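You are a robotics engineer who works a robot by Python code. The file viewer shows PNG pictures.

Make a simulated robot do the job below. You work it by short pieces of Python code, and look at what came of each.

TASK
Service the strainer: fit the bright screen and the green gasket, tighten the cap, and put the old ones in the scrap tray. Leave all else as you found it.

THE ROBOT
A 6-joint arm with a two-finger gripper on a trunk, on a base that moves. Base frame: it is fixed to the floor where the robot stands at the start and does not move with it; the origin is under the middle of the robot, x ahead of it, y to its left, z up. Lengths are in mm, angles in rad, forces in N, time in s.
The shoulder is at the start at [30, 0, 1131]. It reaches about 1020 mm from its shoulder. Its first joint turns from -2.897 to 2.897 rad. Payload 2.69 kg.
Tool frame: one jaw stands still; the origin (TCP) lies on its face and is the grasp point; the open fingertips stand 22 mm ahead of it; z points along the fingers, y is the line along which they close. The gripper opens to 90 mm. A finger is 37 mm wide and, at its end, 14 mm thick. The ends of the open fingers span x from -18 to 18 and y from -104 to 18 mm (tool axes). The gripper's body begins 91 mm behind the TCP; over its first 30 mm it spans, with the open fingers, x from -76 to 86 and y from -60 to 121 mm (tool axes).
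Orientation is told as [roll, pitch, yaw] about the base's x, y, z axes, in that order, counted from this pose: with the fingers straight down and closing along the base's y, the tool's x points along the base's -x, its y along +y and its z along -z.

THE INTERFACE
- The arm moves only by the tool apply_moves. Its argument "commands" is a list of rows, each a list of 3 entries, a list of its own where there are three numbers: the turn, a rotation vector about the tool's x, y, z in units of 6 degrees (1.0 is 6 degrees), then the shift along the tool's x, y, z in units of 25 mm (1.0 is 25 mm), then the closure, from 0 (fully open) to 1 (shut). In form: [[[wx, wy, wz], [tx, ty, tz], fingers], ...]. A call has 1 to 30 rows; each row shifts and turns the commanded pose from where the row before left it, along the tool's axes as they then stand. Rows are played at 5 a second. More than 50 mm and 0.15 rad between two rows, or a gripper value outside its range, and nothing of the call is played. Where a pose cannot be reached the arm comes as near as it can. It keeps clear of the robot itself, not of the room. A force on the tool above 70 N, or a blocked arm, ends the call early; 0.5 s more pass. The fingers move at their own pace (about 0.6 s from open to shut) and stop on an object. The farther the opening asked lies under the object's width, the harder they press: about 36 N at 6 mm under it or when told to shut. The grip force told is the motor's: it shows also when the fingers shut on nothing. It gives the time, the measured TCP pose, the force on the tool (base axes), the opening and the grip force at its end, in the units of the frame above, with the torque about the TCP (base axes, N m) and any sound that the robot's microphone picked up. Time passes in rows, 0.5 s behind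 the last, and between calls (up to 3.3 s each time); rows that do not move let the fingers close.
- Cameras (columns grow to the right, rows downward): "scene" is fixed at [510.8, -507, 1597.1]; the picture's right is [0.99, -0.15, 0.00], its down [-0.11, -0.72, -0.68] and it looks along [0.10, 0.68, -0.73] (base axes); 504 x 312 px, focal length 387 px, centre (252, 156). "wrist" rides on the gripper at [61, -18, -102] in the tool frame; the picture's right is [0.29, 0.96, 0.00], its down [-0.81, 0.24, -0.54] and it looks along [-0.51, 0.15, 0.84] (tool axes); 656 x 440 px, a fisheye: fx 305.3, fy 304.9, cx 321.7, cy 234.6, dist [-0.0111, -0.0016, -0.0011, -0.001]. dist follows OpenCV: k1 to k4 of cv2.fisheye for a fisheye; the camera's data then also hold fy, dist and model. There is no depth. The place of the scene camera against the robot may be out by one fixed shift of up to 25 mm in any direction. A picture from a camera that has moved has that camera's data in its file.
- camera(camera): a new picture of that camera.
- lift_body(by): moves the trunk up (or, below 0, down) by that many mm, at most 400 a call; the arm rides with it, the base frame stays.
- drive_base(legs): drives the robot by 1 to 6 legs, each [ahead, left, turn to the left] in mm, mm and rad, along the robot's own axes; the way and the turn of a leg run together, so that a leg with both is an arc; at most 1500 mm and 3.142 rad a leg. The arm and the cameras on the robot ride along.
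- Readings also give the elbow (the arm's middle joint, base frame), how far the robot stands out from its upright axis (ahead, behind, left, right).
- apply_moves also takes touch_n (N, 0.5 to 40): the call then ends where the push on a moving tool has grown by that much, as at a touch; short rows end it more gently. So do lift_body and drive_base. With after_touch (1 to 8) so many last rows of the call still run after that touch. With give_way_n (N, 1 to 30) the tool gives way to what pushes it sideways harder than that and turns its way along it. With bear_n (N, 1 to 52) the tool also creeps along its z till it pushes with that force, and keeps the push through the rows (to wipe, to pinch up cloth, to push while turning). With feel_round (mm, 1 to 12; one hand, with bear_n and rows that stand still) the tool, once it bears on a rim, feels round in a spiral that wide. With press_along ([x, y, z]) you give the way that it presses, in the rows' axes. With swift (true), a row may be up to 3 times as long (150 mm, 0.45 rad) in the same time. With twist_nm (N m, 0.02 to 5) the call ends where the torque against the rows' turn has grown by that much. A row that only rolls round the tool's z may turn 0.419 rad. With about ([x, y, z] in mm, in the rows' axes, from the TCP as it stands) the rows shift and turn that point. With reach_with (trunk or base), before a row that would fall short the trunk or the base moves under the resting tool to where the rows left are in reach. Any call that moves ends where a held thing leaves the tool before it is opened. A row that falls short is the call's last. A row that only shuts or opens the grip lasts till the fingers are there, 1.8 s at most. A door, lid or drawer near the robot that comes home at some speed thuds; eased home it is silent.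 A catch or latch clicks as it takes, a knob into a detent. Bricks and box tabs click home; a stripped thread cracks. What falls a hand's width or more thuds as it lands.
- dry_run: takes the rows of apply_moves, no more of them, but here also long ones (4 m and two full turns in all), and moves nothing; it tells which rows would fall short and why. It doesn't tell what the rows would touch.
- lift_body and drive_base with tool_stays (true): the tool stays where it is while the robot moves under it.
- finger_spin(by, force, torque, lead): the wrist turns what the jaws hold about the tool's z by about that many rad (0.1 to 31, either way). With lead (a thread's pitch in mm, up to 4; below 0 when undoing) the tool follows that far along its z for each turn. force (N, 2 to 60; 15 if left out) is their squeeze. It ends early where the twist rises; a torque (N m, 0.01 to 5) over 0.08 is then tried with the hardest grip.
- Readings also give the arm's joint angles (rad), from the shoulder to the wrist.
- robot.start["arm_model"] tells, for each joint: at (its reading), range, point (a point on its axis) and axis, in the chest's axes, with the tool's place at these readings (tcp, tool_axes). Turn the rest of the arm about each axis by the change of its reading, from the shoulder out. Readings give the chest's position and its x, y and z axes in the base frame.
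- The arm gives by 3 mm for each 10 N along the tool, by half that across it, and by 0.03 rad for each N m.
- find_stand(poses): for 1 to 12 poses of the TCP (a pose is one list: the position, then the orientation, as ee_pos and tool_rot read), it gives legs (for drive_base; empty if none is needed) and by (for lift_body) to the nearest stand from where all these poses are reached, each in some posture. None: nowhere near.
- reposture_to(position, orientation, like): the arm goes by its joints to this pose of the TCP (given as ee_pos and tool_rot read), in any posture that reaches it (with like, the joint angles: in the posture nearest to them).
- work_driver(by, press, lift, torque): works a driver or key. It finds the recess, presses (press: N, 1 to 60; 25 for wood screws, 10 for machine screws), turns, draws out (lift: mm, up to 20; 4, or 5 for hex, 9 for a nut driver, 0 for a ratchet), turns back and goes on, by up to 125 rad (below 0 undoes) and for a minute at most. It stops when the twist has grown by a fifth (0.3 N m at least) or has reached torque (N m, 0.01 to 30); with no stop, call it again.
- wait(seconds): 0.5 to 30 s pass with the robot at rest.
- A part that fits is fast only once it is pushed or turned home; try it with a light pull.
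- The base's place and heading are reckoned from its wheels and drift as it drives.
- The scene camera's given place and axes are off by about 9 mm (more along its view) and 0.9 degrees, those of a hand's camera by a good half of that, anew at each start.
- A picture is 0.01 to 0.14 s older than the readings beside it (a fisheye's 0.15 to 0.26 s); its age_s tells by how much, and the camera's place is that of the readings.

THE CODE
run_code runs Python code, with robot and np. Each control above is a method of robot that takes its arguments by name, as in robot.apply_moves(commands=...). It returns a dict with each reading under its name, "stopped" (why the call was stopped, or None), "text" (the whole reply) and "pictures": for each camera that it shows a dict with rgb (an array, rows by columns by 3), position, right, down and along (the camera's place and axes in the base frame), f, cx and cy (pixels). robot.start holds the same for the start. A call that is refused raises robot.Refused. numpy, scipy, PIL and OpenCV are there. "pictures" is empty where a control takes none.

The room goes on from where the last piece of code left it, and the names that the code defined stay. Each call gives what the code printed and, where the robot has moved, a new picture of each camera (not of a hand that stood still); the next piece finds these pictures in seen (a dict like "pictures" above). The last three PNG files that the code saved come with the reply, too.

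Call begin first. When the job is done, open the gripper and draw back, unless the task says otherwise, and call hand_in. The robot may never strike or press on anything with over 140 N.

Request:
begin()

```text
The code runs in /workdir/runs/start0.
time: 0.0
ee_pos: [102.3, 475.9, 930.6]
tool_rot: [-0.002, 0.0, 0.0]
ft_force: [-0.6, 0.2, -0.6]
moment: [0.01, 0.02, 0.02]
opening: 90.1
finger_force: 0.1
joint angles: [-1.419, 0.531, 0.0, 2.026, 0.0, 0.583, 1.419]
elbow: [65.4, 236.0, 1461.4]
trunk travel left (down, up): [-200.0, 340.0]
robot x, y, heading: [-0.4, 1.1, -0.002]
stands out: [270.0, 270.0, 599.0, 270.0]
chest position: [1.4, 2.6, 1130.5]
chest axes: [[1.0, 0.0, -0.0008], [0.0, 1.0, -0.0025], [0.0008, 0.0025, 1.0]]
at 0 s; pictures: scene, wrist
```

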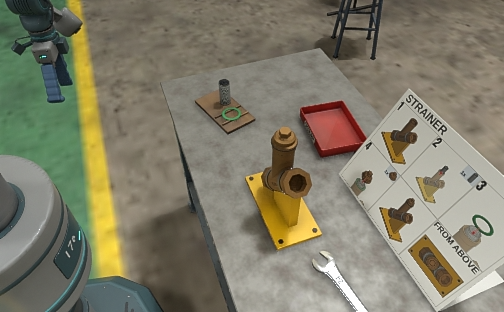

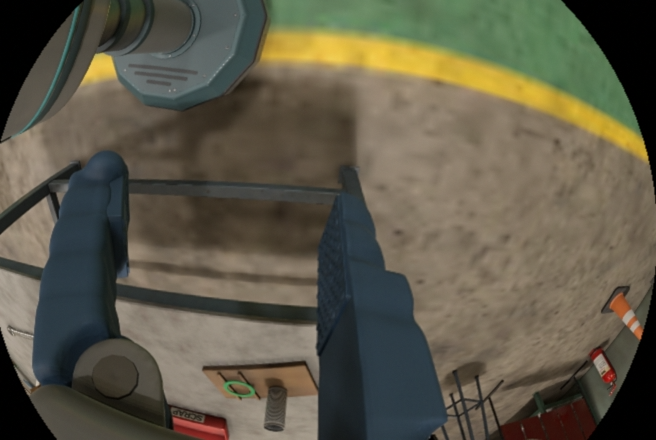

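```python
from PIL import Image
import json
s=robot.start
for k,v in s.items():
    if k!='pictures': print(k,v)
for c,p in s['pictures'].items():
    print(c,{k:v for k,v in p.items() if k!='rgb'})
im=Image.fromarray(s['pictures']['scene']['rgb'])
im.resize((1512,936),Image.LANCZOS).save('a.png')
im.crop((330,80,504,312)).resize((174*6,232*6),Image.LANCZOS).save('b.png')
im.crop((180,60,380,312)).resize((200*5,252*5),Image.LANCZOS).save('c.png')
```

```text
stopped None
text time: 0.0
ee_pos: [102.3, 475.9, 930.6]
tool_rot: [-0.002, 0.0, 0.0]
ft_force: [-0.6, 0.2, -0.6]
moment: [0.01, 0.02, 0.02]
opening: 90.1
finger_force: 0.1
joint angles: [-1.419, 0.531, 0.0, 2.026, 0.0, 0.583, 1.419]
elbow: [65.4, 236.0, 1461.4]
trunk travel left (down, up): [-200.0, 340.0]
robot x, y, heading: [-0.4, 1.1, -0.002]
stands out: [270.0, 270.0, 599.0, 270.0]
chest position: [1.4, 2.6, 1130.5]
chest axes: [[1.0, 0.0, -0.0008], [0.0, 1.0, -0.0025], [0.0008, 0.0025, 1.0]]
time 0.0
ee_pos [102.3, 475.9, 930.6]
tool_rot [-0.002, 0.0, 0.0]
ft_force [-0.6, 0.2, -0.6]
moment [0.01, 0.02, 0.02]
opening 90.1
finger_force 0.1
joint angles [-1.419, 0.531, 0.0, 2.026, 0.0, 0.583, 1.419]
elbow [65.4, 236.0, 1461.4]
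trunk travel left (down, up) [-200.0, 340.0]
robot x, y, heading [-0.4, 1.1, -0.002]
stands out [270.0, 270.0, 599.0, 270.0]
chest position [1.4, 2.6, 1130.5]
chest axes [[1.0, 0.0, -0.0008], [0.0, 1.0, -0.0025], [0.0008, 0.0025, 1.0]]
arm_model {'at': [-1.41948, 0.53093, 0.0, 2.02633, 0.00035, 0.58311, 1.4193], 'range': [[-2.86234, 2.86234], [-1.46608, 2.05949], [0.0, 0.0], [0.03491, 2.56563], [-2.86234, 2.86234], [-2.00713, 2.00713], [-3.00197, 3.00197]], 'point': [[29.3, -2.4, -172.4], [29.1, -2.8, 0.7], [38.3, 57.8, 105.8], [64.9, 233.0, 331.1], [79.9, 331.2, 253.2], [101.3, 470.6, 41.2], [101.3, 470.8, -28.8]], 'axis': [[0.0008, 0.0025, -1.0], [-0.9886, 0.1507, -0.0004], [0.0, 0.0, 0.0], [-0.9886, 0.1507, -0.0004], [0.0838, 0.5475, -0.8326], [-0.9885, 0.151, -0.0002], [0.0008, 0.0038, -1.0]], 'slides': [False, False, False, False, False, False, False], 'tcp': [101.4, 471.5, -196.8], 'tool_axes': [[-1.0, 0.0, -0.0008], [0.0, 1.0, 0.0038], [0.0008, 0.0038, -1.0]]}
scene {'position': array([ 510.8, -507. , 1597.1]), 'right': array([ 0.9886, -0.1503,  0.    ]), 'down': array([-0.1096, -0.7208, -0.6844]), 'along': array([ 0.1029,  0.6767, -0.7291]), 'f': 387.2, 'cx': 252.0, 'cy': 156.0, 'age_s': 0.015}
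wrist {'position': array([  42.4,  457.8, 1032.5]), 'right': array([-2.871e-01,  9.579e-01, -5.000e-04]), 'down': array([0.8086, 0.2427, 0.5359]), 'along': array([ 0.5135,  0.1535, -0.8443]), 'f': 305.3, 'cx': 321.7, 'cy': 234.6, 'fy': 304.9, 'dist': array([-0.0111, -0.0016, -0.0011, -0.001 ]), 'model': 'fisheye', 'age_s': 0.194}
at 0 s; pictures: a.png, b.png, c.png
```

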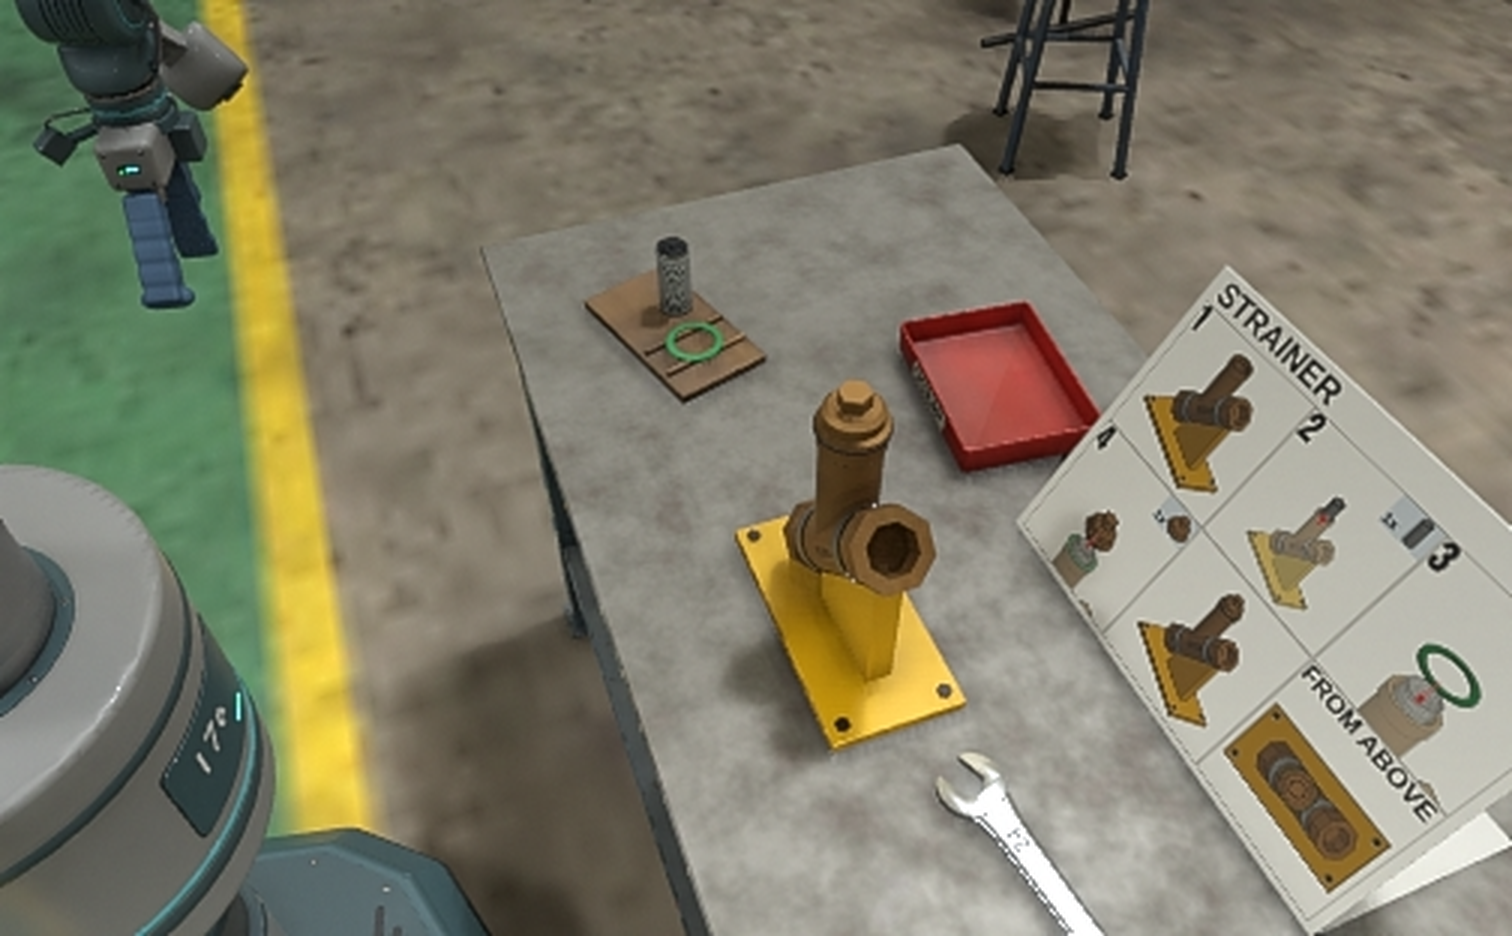

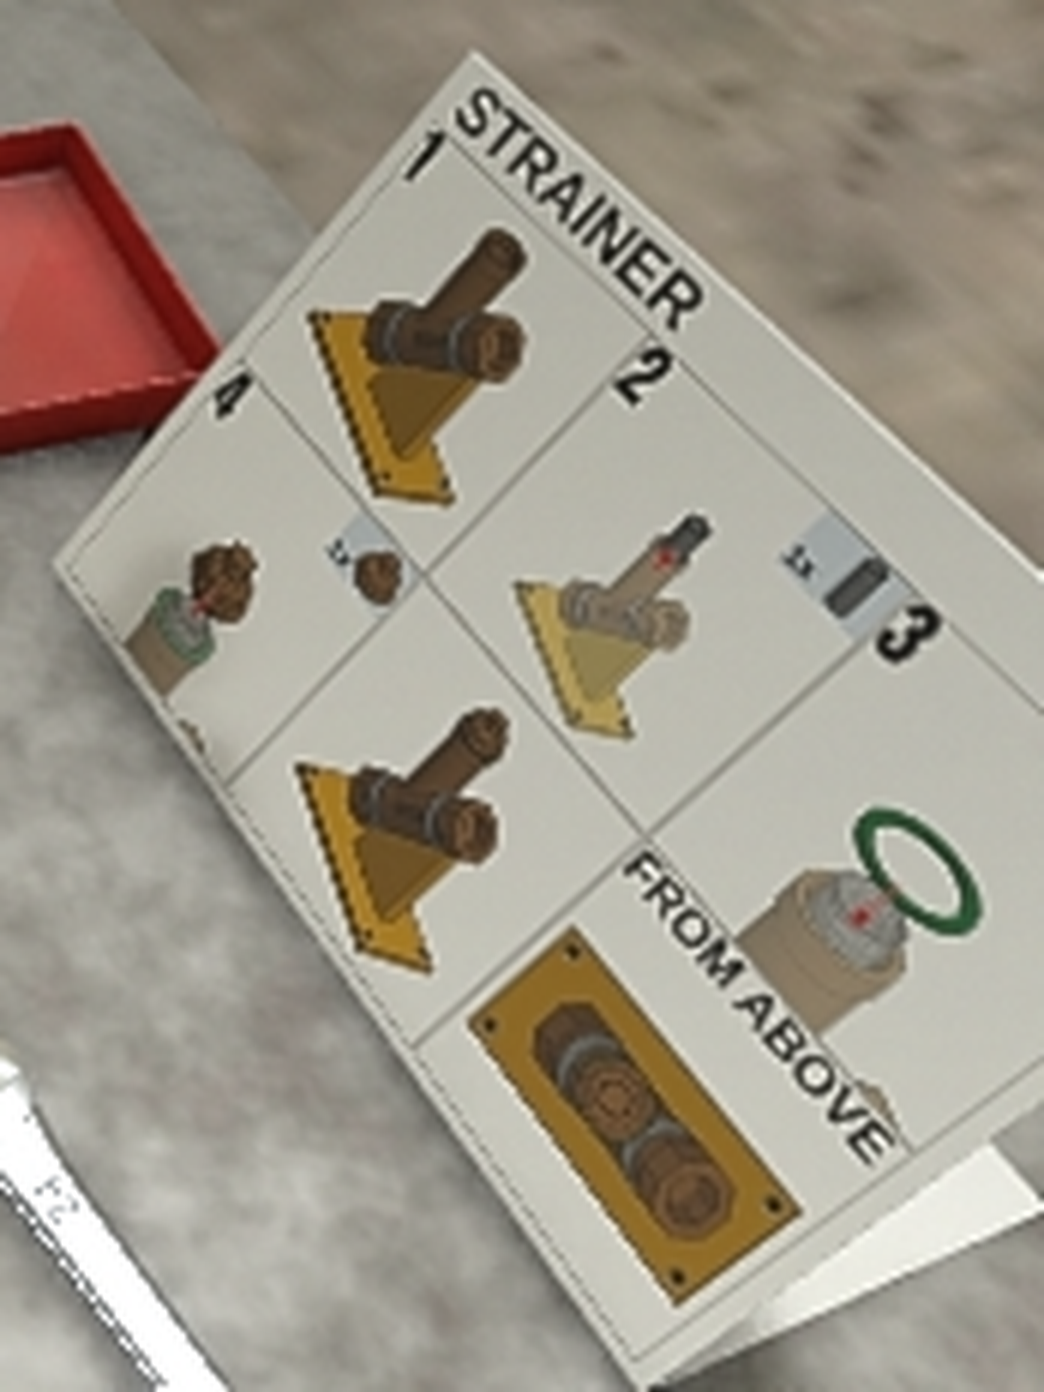

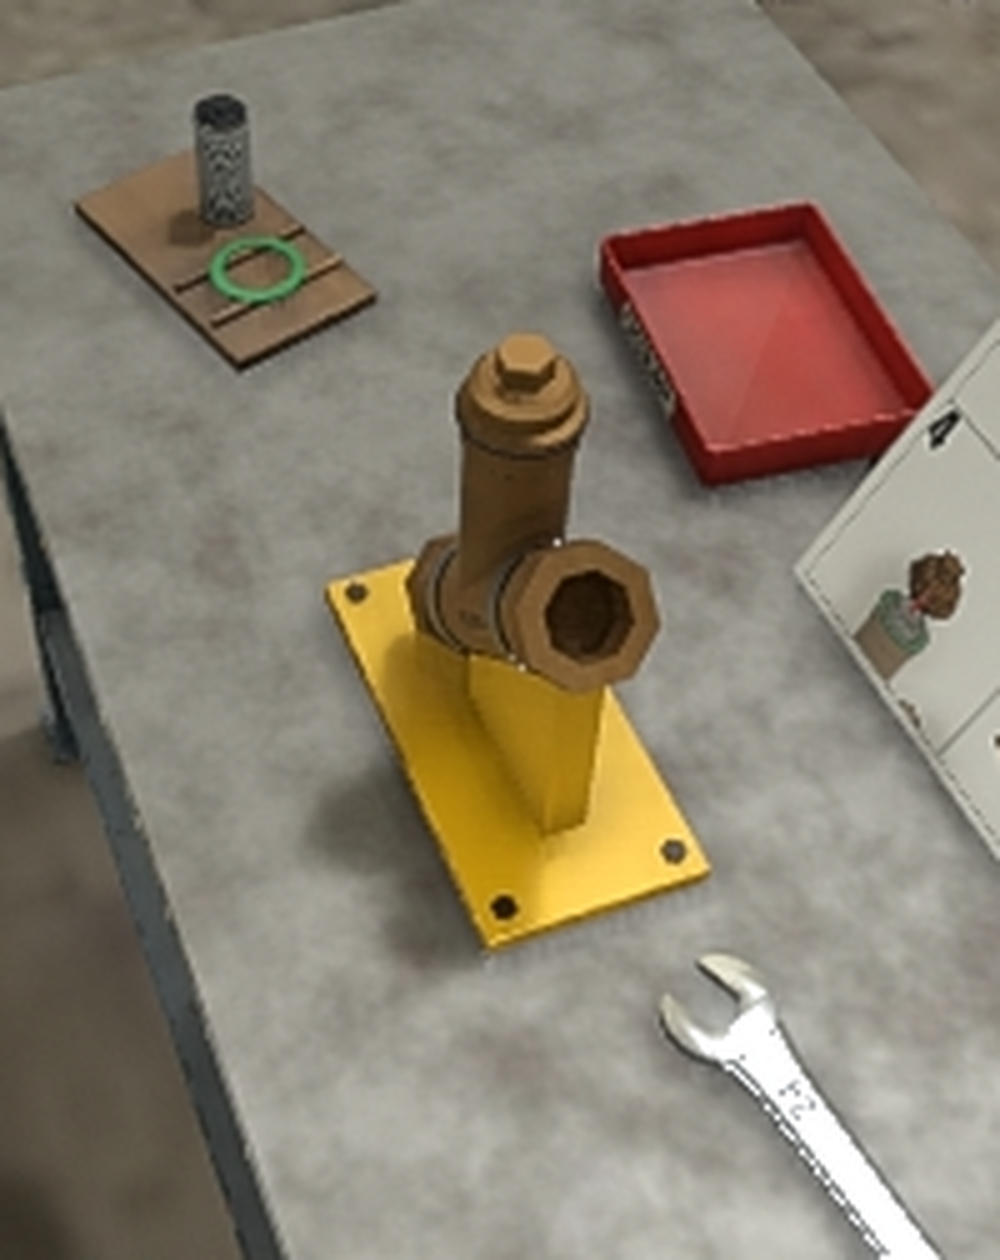

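```python
import cv2
from scipy.spatial.transform import Rotation as Rot
from PIL import ImageDraw
R0=np.diag([-1.,1,-1])
def Rof(rpy): return Rot.from_euler('xyz',rpy).as_matrix()@R0
def rpyof(R): return Rot.from_matrix(R@R0.T).as_euler('xyz')
def ray(p,u,v):
    if p.get('model')=='fisheye':
        x=(u-p['cx'])/p['f']; y=(v-p['cy'])/p['fy']; td=np.hypot(x,y); k=p['dist']; t=td
        for _ in range(20):
            t=td/(1+k[0]*t**2+k[1]*t**4+k[2]*t**6+k[3]*t**8)
        s=np.sin(t)/max(td,1e-9); d=np.array([x*s,y*s,np.cos(t)])
    else:
        d=np.array([(u-p['cx'])/p['f'],(v-p['cy'])/p['f'],1.])
    w=d[0]*np.array(p['right'])+d[1]*np.array(p['down'])+d[2]*np.array(p['along'])
    return np.array(p['position'],float),w/np.linalg.norm(w)
def proj(p,X):
    X=np.atleast_2d(np.array(X,float))-p['position']
    x=X@p['right'];y=X@p['down'];z=X@p['along']
    if p.get('model')=='fisheye':
        r=np.hypot(x,y);t=np.arctan2(r,z);k=p['dist']
        td=t*(1+k[0]*t**2+k[1]*t**4+k[2]*t**6+k[3]*t**8)
        return np.stack([p['cx']+p['f']*td*x/np.maximum(r,1e-9),p['cy']+p['fy']*td*y/np.maximum(r,1e-9)],1)
    return np.stack([p['cx']+p['f']*x/z,p['cy']+p['f']*y/z],1)
def onz(p,u,v,z):
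    o,d=ray(p,u,v); return o+d*(z-o[2])/d[2]
def tri(obs):
    A=np.zeros((3,3));b=np.zeros(3);rs=[ray(*o) for o in obs]
    for o,d in rs:
        M=np.eye(3)-np.outer(d,d);A+=M;b+=M@o
    X=np.linalg.solve(A,b)
    return X,[float(np.linalg.norm(np.cross(X-o,d))) for o,d in rs]
np.set_printoptions(precision=2,suppress=True)
S0=s['pictures']['scene'];W0=s['pictures']['wrist']
print('gasket',tri([(S0,231.2,113.6),(W0,239,389)]))
print('screen base',tri([(S0,225,102),(W0,276,390)]))
print('board corner',tri([(S0,195,100.5),(W0,306,362)]))
print('board corner',tri([(S0,228,132),(W0,203,367)]))
Image.fromarray(W0['rgb']).resize((1312,880),Image.LANCZOS).save('a.png')
```

```text
gasket (array([587.45, 460.21, 762.39]), [5.088179260912657, 5.0881792609124705])
screen base (array([573.9 , 529.71, 755.85]), [6.0010222389407915, 6.001022238940633])
board corner (array([472.13, 562.5 , 747.06]), [7.34646253979567, 7.346462539795471])
board corner (array([566.82, 387.2 , 747.29]), [7.7583643368614705, 7.7583643368614865])
at 0 s; pictures: a.png
```

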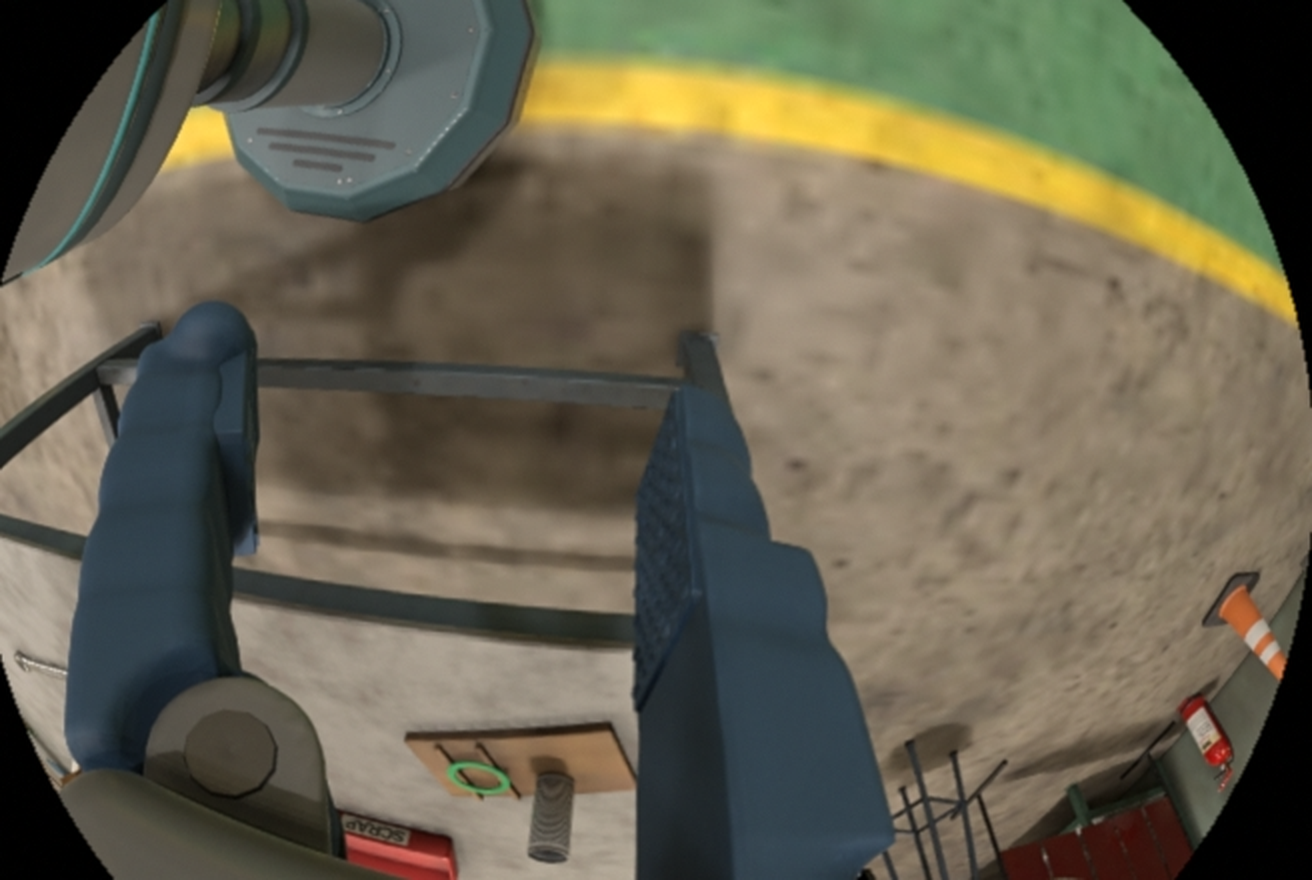

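```python
zt=742
for n,(u,v) in dict(tblNL=(161,82),tblFL=(320,48),tblN=(235,311),plate1=(245,177),plate2=(278,249),plate3=(322,234),wr_head=(324,262),wr_end=(362,311),tray1=(322,156),tray2=(301,118),tray3=(366,148),card1=(339,175),card2=(436,311)).items():
    print(n,onz(S0,u,v,zt))
for z in (900,950,980,1000,1020): print(z,onz(S0,285,131,z))
c=(onz(S0,245,177,zt+8)+onz(S0,322,234,zt+8))/2;print(c)
```

```text
tblNL [355.74 707.52 742.  ]
tblFL [998.7  845.64 742.  ]
tblN [ 524.12 -170.48  742.  ]
plate1 [599.06 207.6  742.  ]
plate2 [647.62 -34.72 742.  ]
plate3 [766.79  -9.58 742.  ]
wr_head [750.34 -85.8  742.  ]
wr_end [ 800.54 -212.5   742.  ]
tray1 [841.09 254.78 742.  ]
tray2 [819.24 433.99 742.  ]
tray3 [984.7  267.23 742.  ]
card1 [869.18 174.18 742.  ]
card2 [ 961.61 -236.99  742.  ]
900 [708.49 216.07 900.  ]
950 [694.31 164.21 950.  ]
980 [685.8  133.09 980.  ]
1000 [ 680.13  112.35 1000.  ]
1020 [ 674.46   91.6  1020.  ]
[681.31  93.34 750.  ]
at 0 s; pictures: none, as the robot has not moved
```

```python
st={'r':robot.start,'g':0.0}
def pose(r=None):
    r=r or st['r']; return np.array(r['ee_pos'],float),Rof(r['tool_rot'])
def brief(r):
    print('t',r.get('time'),'pos',r['ee_pos'],'rot',r['tool_rot'],'F',r['ft_force'],'M',r['moment'],'open',r['opening'],'ff',r['finger_force'],'stop',r['stopped'])
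    ex=[l for l in r['text'].split('\n') if l.split(':')[0] not in ('time','ee_pos','tool_rot','ft_force','moment','opening','finger_force','joint angles','elbow','trunk travel left (down, up)','robot x, y, heading','stands out','chest position','chest axes')]
    if ex: print('   ',' | '.join(ex))
def do(name,quiet=False,**k):
    r=getattr(robot,name)(**k)
    if 'ee_pos' in r: st['r']=r
    if not quiet: brief(r)
    return r
def rows_to(p0,Ra,p1,Rb,g,step=40,astep=0.12,n=None):
    rv=Rot.from_matrix(Ra.T@Rb).as_rotvec(); d=np.array(p1,float)-p0
    n=n or max(1,int(np.ceil(max(np.linalg.norm(d)/step,np.linalg.norm(rv)/astep))))
    rows=[];R=Ra.copy();dR=Rot.from_rotvec(rv/n).as_matrix()
    for i in range(n):
        rows.append([list(map(float,rv/n/np.radians(6))),list(map(float,R.T@(d/n)/25)),float(g)]);R=R@dR
    return rows
def goto(p=None,R=None,g=None,step=40,astep=0.12,quiet=False,**k):
    p0,Ra=pose()
    if p is None:p=p0
    if R is None:R=Ra
    R=np.array(R,float)
    if R.shape==(3,):R=Rof(R)
    if g is None:g=st['g']
    st['g']=g
    rows=rows_to(p0,Ra,p,R,g,step,astep)
    for i in range(0,len(rows),30):
        r=do('apply_moves',quiet=True,commands=rows[i:i+30],**k)
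        if r['stopped']:break
    if not quiet: brief(r)
    return r
def grip(g,n=2,quiet=False):
    st['g']=g
    return do('apply_moves',quiet=quiet,commands=[[[0,0,0],[0,0,0],float(g)]]*n)
def gw(mm): return 1-mm/90.
def snap(c='wrist'):
    r=robot.camera(camera=c); return r['pictures'][c]
def show(p,name,box=None,sc=2,pts=None,grid=0):
    im=Image.fromarray(p['rgb'])
    box=box or (0,0,im.width,im.height)
    box=tuple(int(b) for b in box)
    im=im.crop(box).resize(((box[2]-box[0])*sc,(box[3]-box[1])*sc),Image.BICUBIC)
    d=ImageDraw.Draw(im)
    if grid:
        for u in range(-(-box[0]//grid)*grid,box[2],grid):
            x=(u-box[0]+.5)*sc; d.line([(x,0),(x,8)],fill=(255,255,0)); d.text((x+2,8),str(u),fill=(255,255,0))
        for v in range(-(-box[1]//grid)*grid,box[3],grid):
            y=(v-box[1]+.5)*sc; d.line([(0,y),(8,y)],fill=(255,255,0)); d.text((10,y-4),str(v),fill=(255,255,0))
    if pts is not None:
        for u,v in pts:
            x=(u-box[0]+.5)*sc;y=(v-box[1]+.5)*sc
            d.ellipse([x-1.2,y-1.2,x+1.2,y+1.2],fill=(255,0,255))
    im.save(name)
r=do('lift_body',by=170)
r=goto([470,470,1050],[0,0,0])
print(r['joint angles'])
V={}
V['board1']=snap(); show(V['board1'],'a.png')
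```

```text
t 2.7 pos [103.6, 475.8, 1101.4] rot [-0.002, 0.001, 0.0] F [1.2, 0.4, -0.8] M [-0.03, 0.03, -0.01] open 90.1 ff 0.0 stop None
t 5.9 pos [468.5, 470.2, 1049.2] rot [0.002, 0.0, 0.0] F [-0.3, -0.3, -0.3] M [0.0, 0.03, 0.02] open 90.1 ff 0.1 stop None
    joints allow a turn about the tool's z of: [2.094, -3.84]
[-0.819, 0.895, 0.0, 1.45, 0.0, 0.791, 0.817]
at 6 s; pictures: scene, wrist, a.png
```

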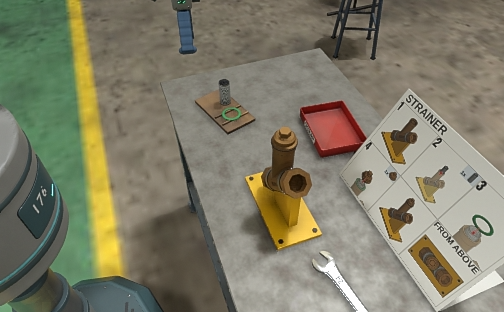

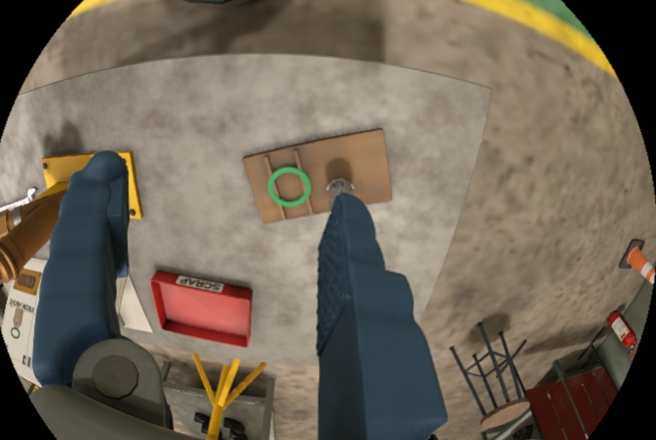

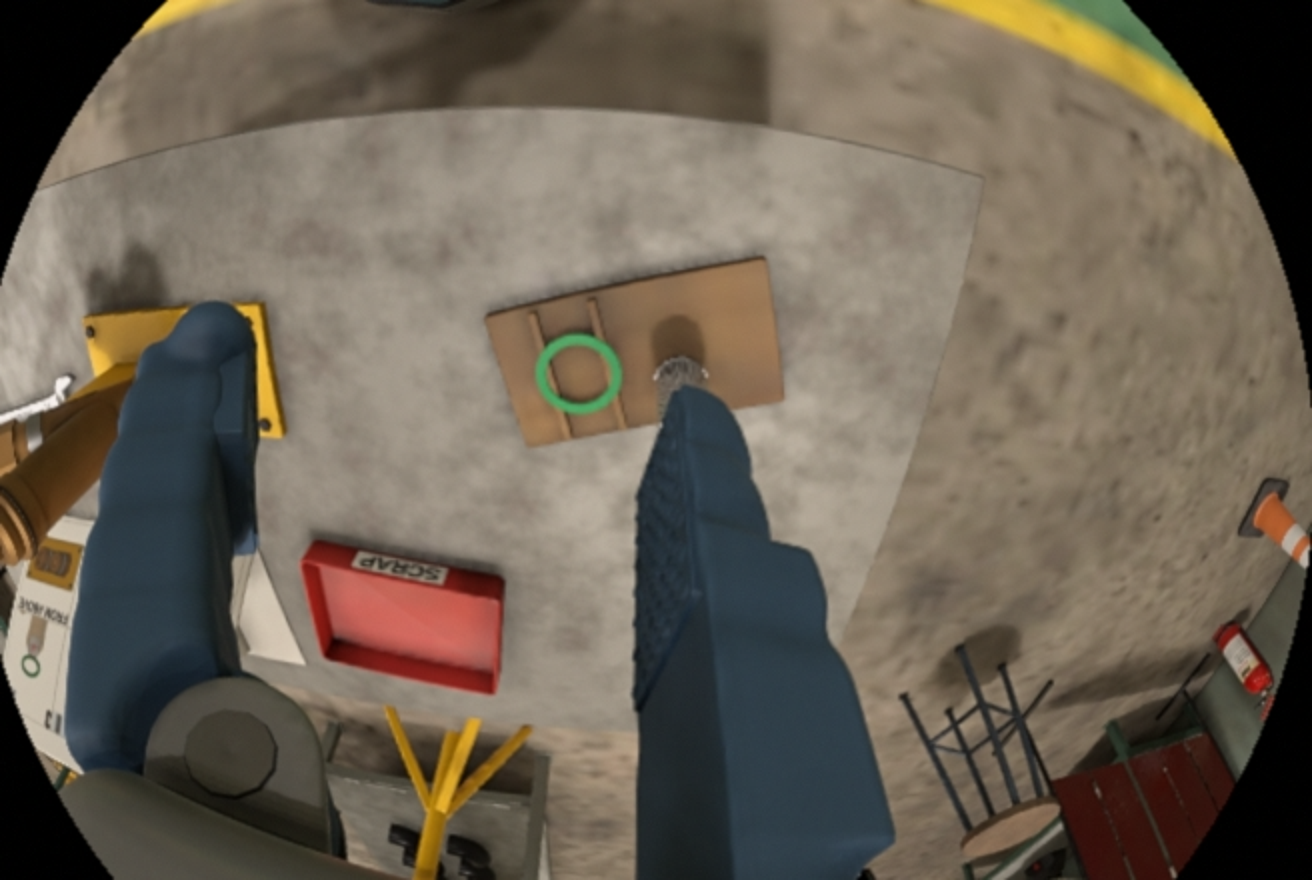

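```python
goto([600,150,1090],[0,0,0]); V['s1']=snap(); show(V['s1'],'a.png')
goto([740,20,1150],[0,0,0]); V['card']=snap(); show(V['card'],'b.png')
goto([660,-130,1080],[0,0,0]); V['w1']=snap(); show(V['w1'],'c.png')
print(st['r']['joint angles'])
```

```text
t 8.4 pos [599.0, 149.8, 1089.3] rot [0.002, 0.0, 0.002] F [-0.8, -1.1, 1.4] M [-0.02, 0.0, -0.02] open 90.1 ff 0.1 stop None
    joints allow a turn about the tool's z of: [2.618, -3.142]
t 10.0 pos [740.0, 19.2, 1153.6] rot [0.004, 0.002, 0.002] F [0.0, -0.1, 0.3] M [0.0, 0.0, -0.01] open 90.1 ff 0.1 stop None
    joints allow a turn about the tool's z of: [2.967, -2.967]
t 12.2 pos [661.0, -132.1, 1081.7] rot [-0.002, 0.001, -0.006] F [-0.1, 0.6, -0.1] M [-0.01, -0.01, 0.03] open 90.1 ff 0.2 stop None
    joints allow a turn about the tool's z of: [3.142, -2.793]
[0.204, 0.85, 0.0, 1.436, -0.005, 0.852, -0.194]
at 12 s; pictures: scene, wrist, a.png, b.png, c.png
```

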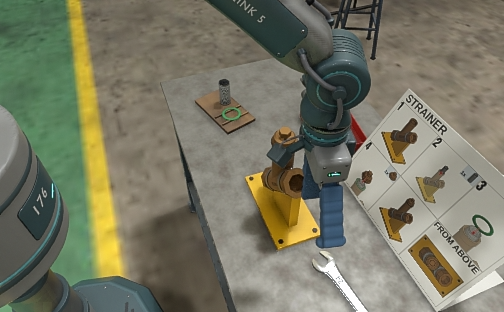

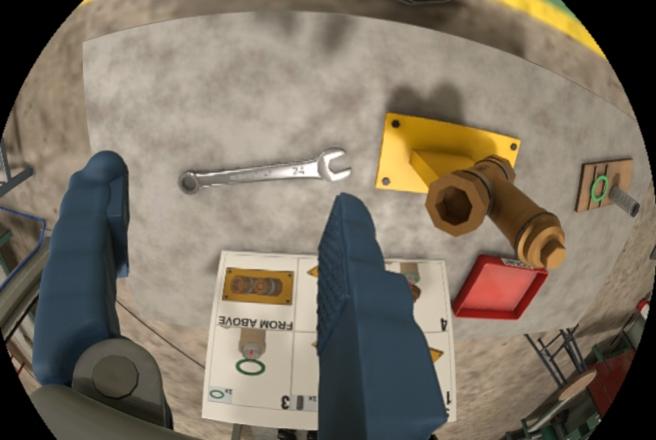

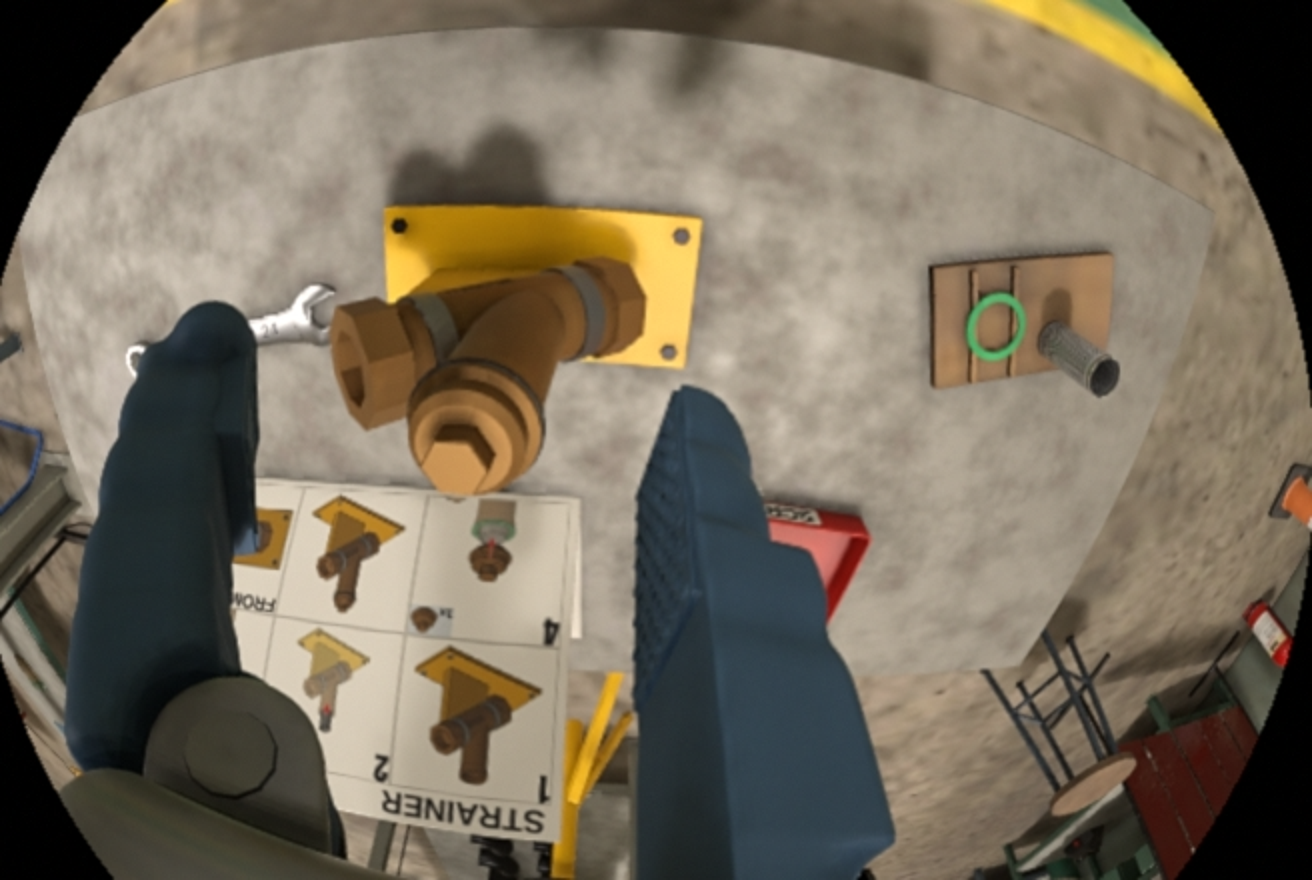

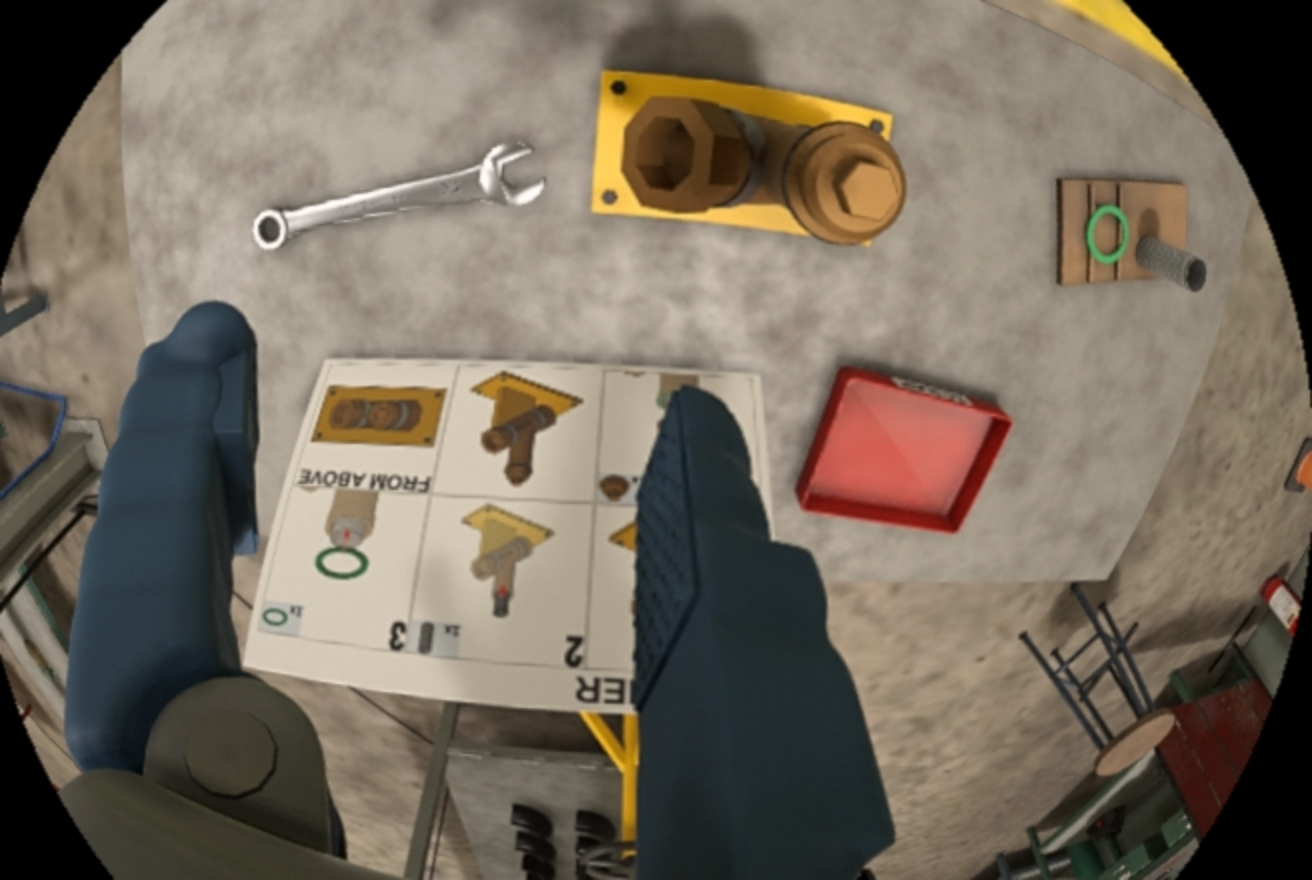

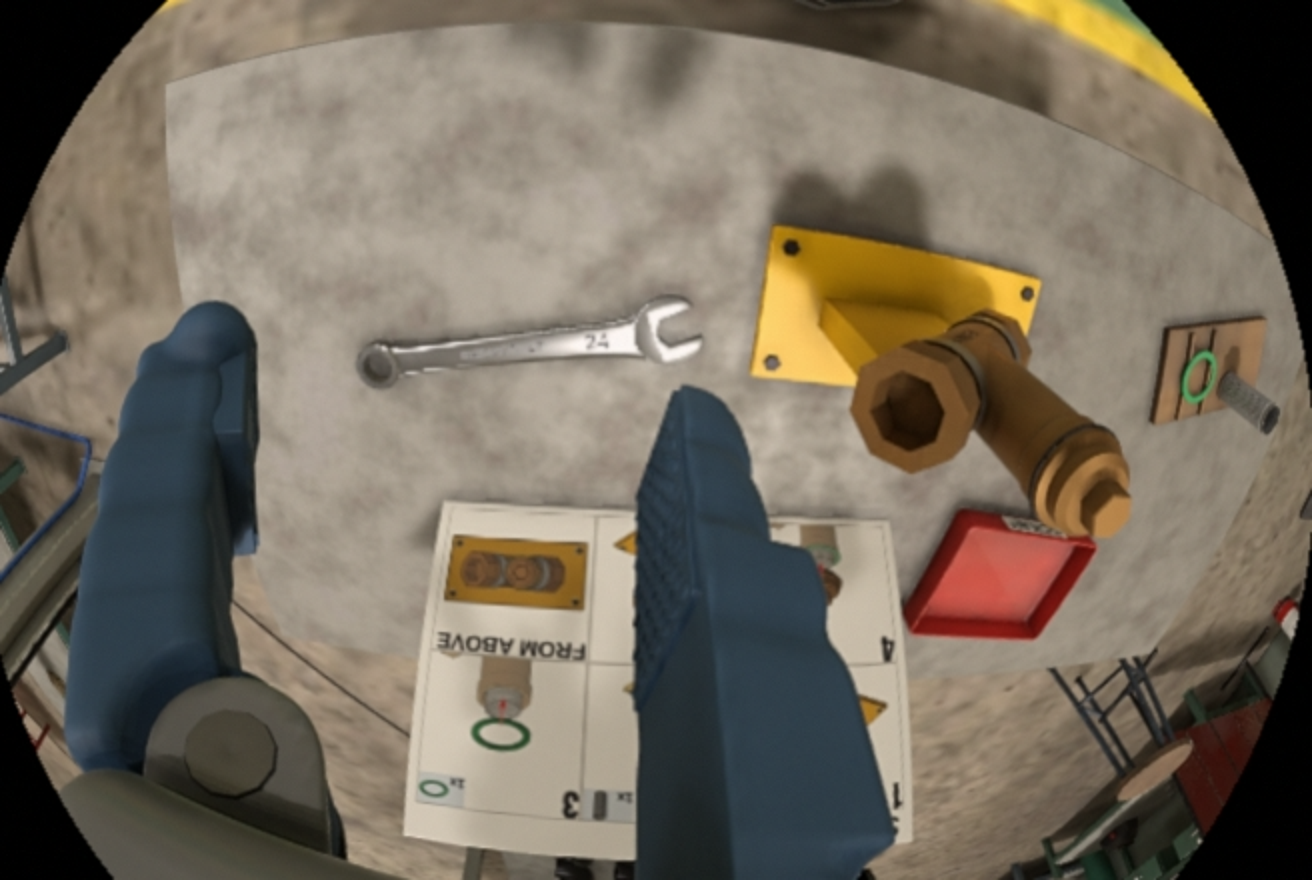

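```python
def snap(c='wrist',settle=True):
    r=robot.camera(camera=c); p=dict(r['pictures'][c])
    if 'ee_pos' in r: st['r']=r
    p['ee'],p['R']=pose(); return p
r=robot.camera(camera='wrist'); print(r.keys()); print(r['text'])
X,e=tri([(V['s1'],228.5,231),(V['card'],435,95),(V['w1'],556,255)]);print(X,e)
im=Image.fromarray(V['s1']['rgb']).crop((110,230,300,425)).rotate(180).resize((190*6,195*6),Image.BICUBIC);im.save('a.png')
im=Image.fromarray(V['w1']['rgb']).crop((195,240,330,425)).rotate(180).resize((135*6,185*6),Image.BICUBIC);im.save('b.png')
```

```text
dict_keys(['stopped', 'text', 'taken', 'pictures'])
taken
[ 670.3    98.73 1004.86] [0.7870589785683227, 1.8560611105620362, 1.8368537111105505]
at 12 s; pictures: a.png, b.png
```

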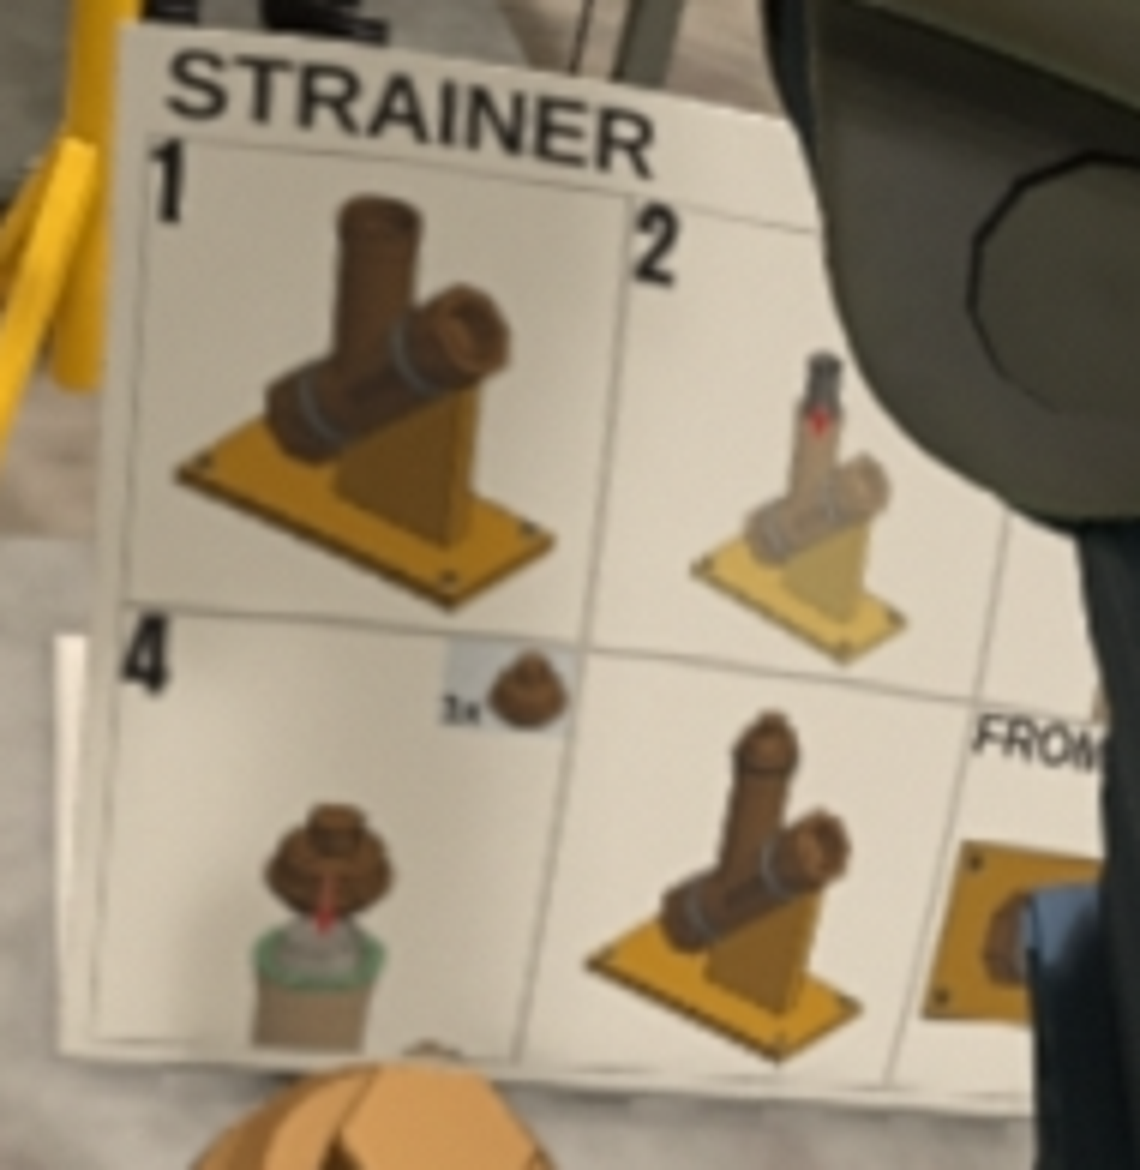

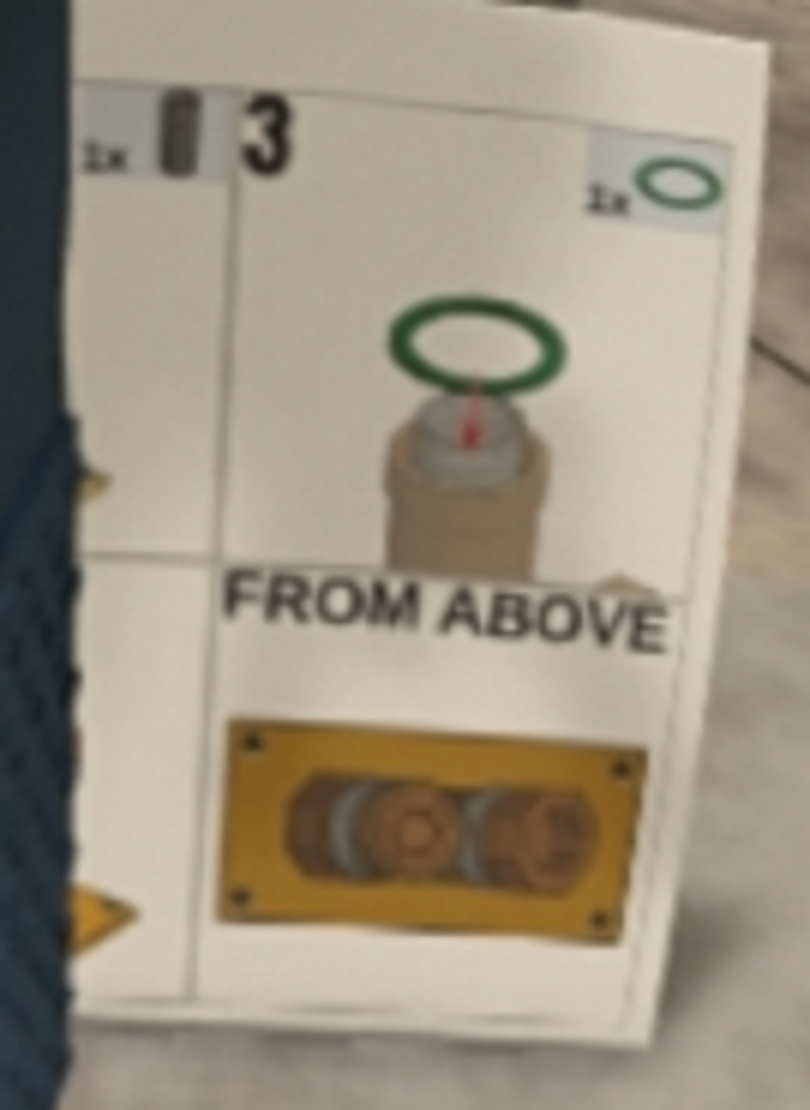

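```python
def snap(c='wrist',settle=True):
    if settle: do('wait',quiet=True,seconds=0.5)
    r=robot.camera(camera=c); p=dict(r['pictures'][c])
    p['ee'],p['R']=pose(); return p
cap0=np.array([670.3,98.7,1005.])
CAL=[]
goto([660,-50,1110],[0,0,0],quiet=True)
for yaw,off in [(0,(10,-45,60)),(-0.8,(10,-45,60)),(-1.6,(10,-45,60)),(-1.6,(-30,-45,110)),(-0.8,(40,-30,120)),(0,(-40,-45,110)),(0,(60,0,60)),(0.8,(10,-45,60)),(1.6,(10,-45,60)),(1.6,(-30,-45,110)),(2.3,(10,-45,70)),(0.8,(50,-60,120))]:
    R=Rof([0,0,yaw]); r=goto(cap0-R@np.array(off),R,quiet=True); CAL.append(snap()); print(yaw,st['r']['ee_pos'],st['r']['tool_rot'],r['stopped'])
def mont(ps,name,cols=3,box=None,sc=1):
    ims=[Image.fromarray(p['rgb']) for p in ps]
    if box: ims=[i.crop(box) for i in ims]
    w,h=int(ims[0].width*sc),int(ims[0].height*sc)
    M=Image.new('RGB',(w*cols,h*(-(-len(ims)//cols))))
    for i,m in enumerate(ims): M.paste(m.resize((w,h),Image.BICUBIC),((i%cols)*w,(i//cols)*h))
    M.save(name)
mont(CAL,'a.png',3,sc=0.8)
```

```text
0 [678.9, 141.9, 1061.5] [0.004, 0.004, -0.002] None
-0.8 [712.6, 126.3, 1066.3] [-0.001, -0.005, -0.793] None
-1.6 [713.9, 86.0, 1066.8] [-0.002, 0.004, -1.605] None
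-1.6 [715.0, 127.6, 1114.1] [-0.002, -0.006, -1.597] None
-0.8 [721.7, 91.2, 1124.4] [0.002, 0.002, -0.802] None
0 [629.3, 144.2, 1113.9] [0.001, -0.009, 0.001] None
0 [731.7, 97.2, 1064.2] [0.002, 0.002, 0.002] None
0.8 [643.6, 138.0, 1065.9] [0.005, 0.005, 0.793] None
1.6 [625.7, 108.6, 1066.1] [-0.004, 0.002, 1.604] None
1.6 [625.4, 65.3, 1115.0] [-0.004, 0.002, 1.604] None
2.3 [631.0, 76.9, 1073.9] [-0.001, 0.001, 2.297] None
0.8 [662.7, 178.4, 1124.3] [0.001, 0.006, 0.799] None
at 41 s; pictures: scene, wrist, a.png
```

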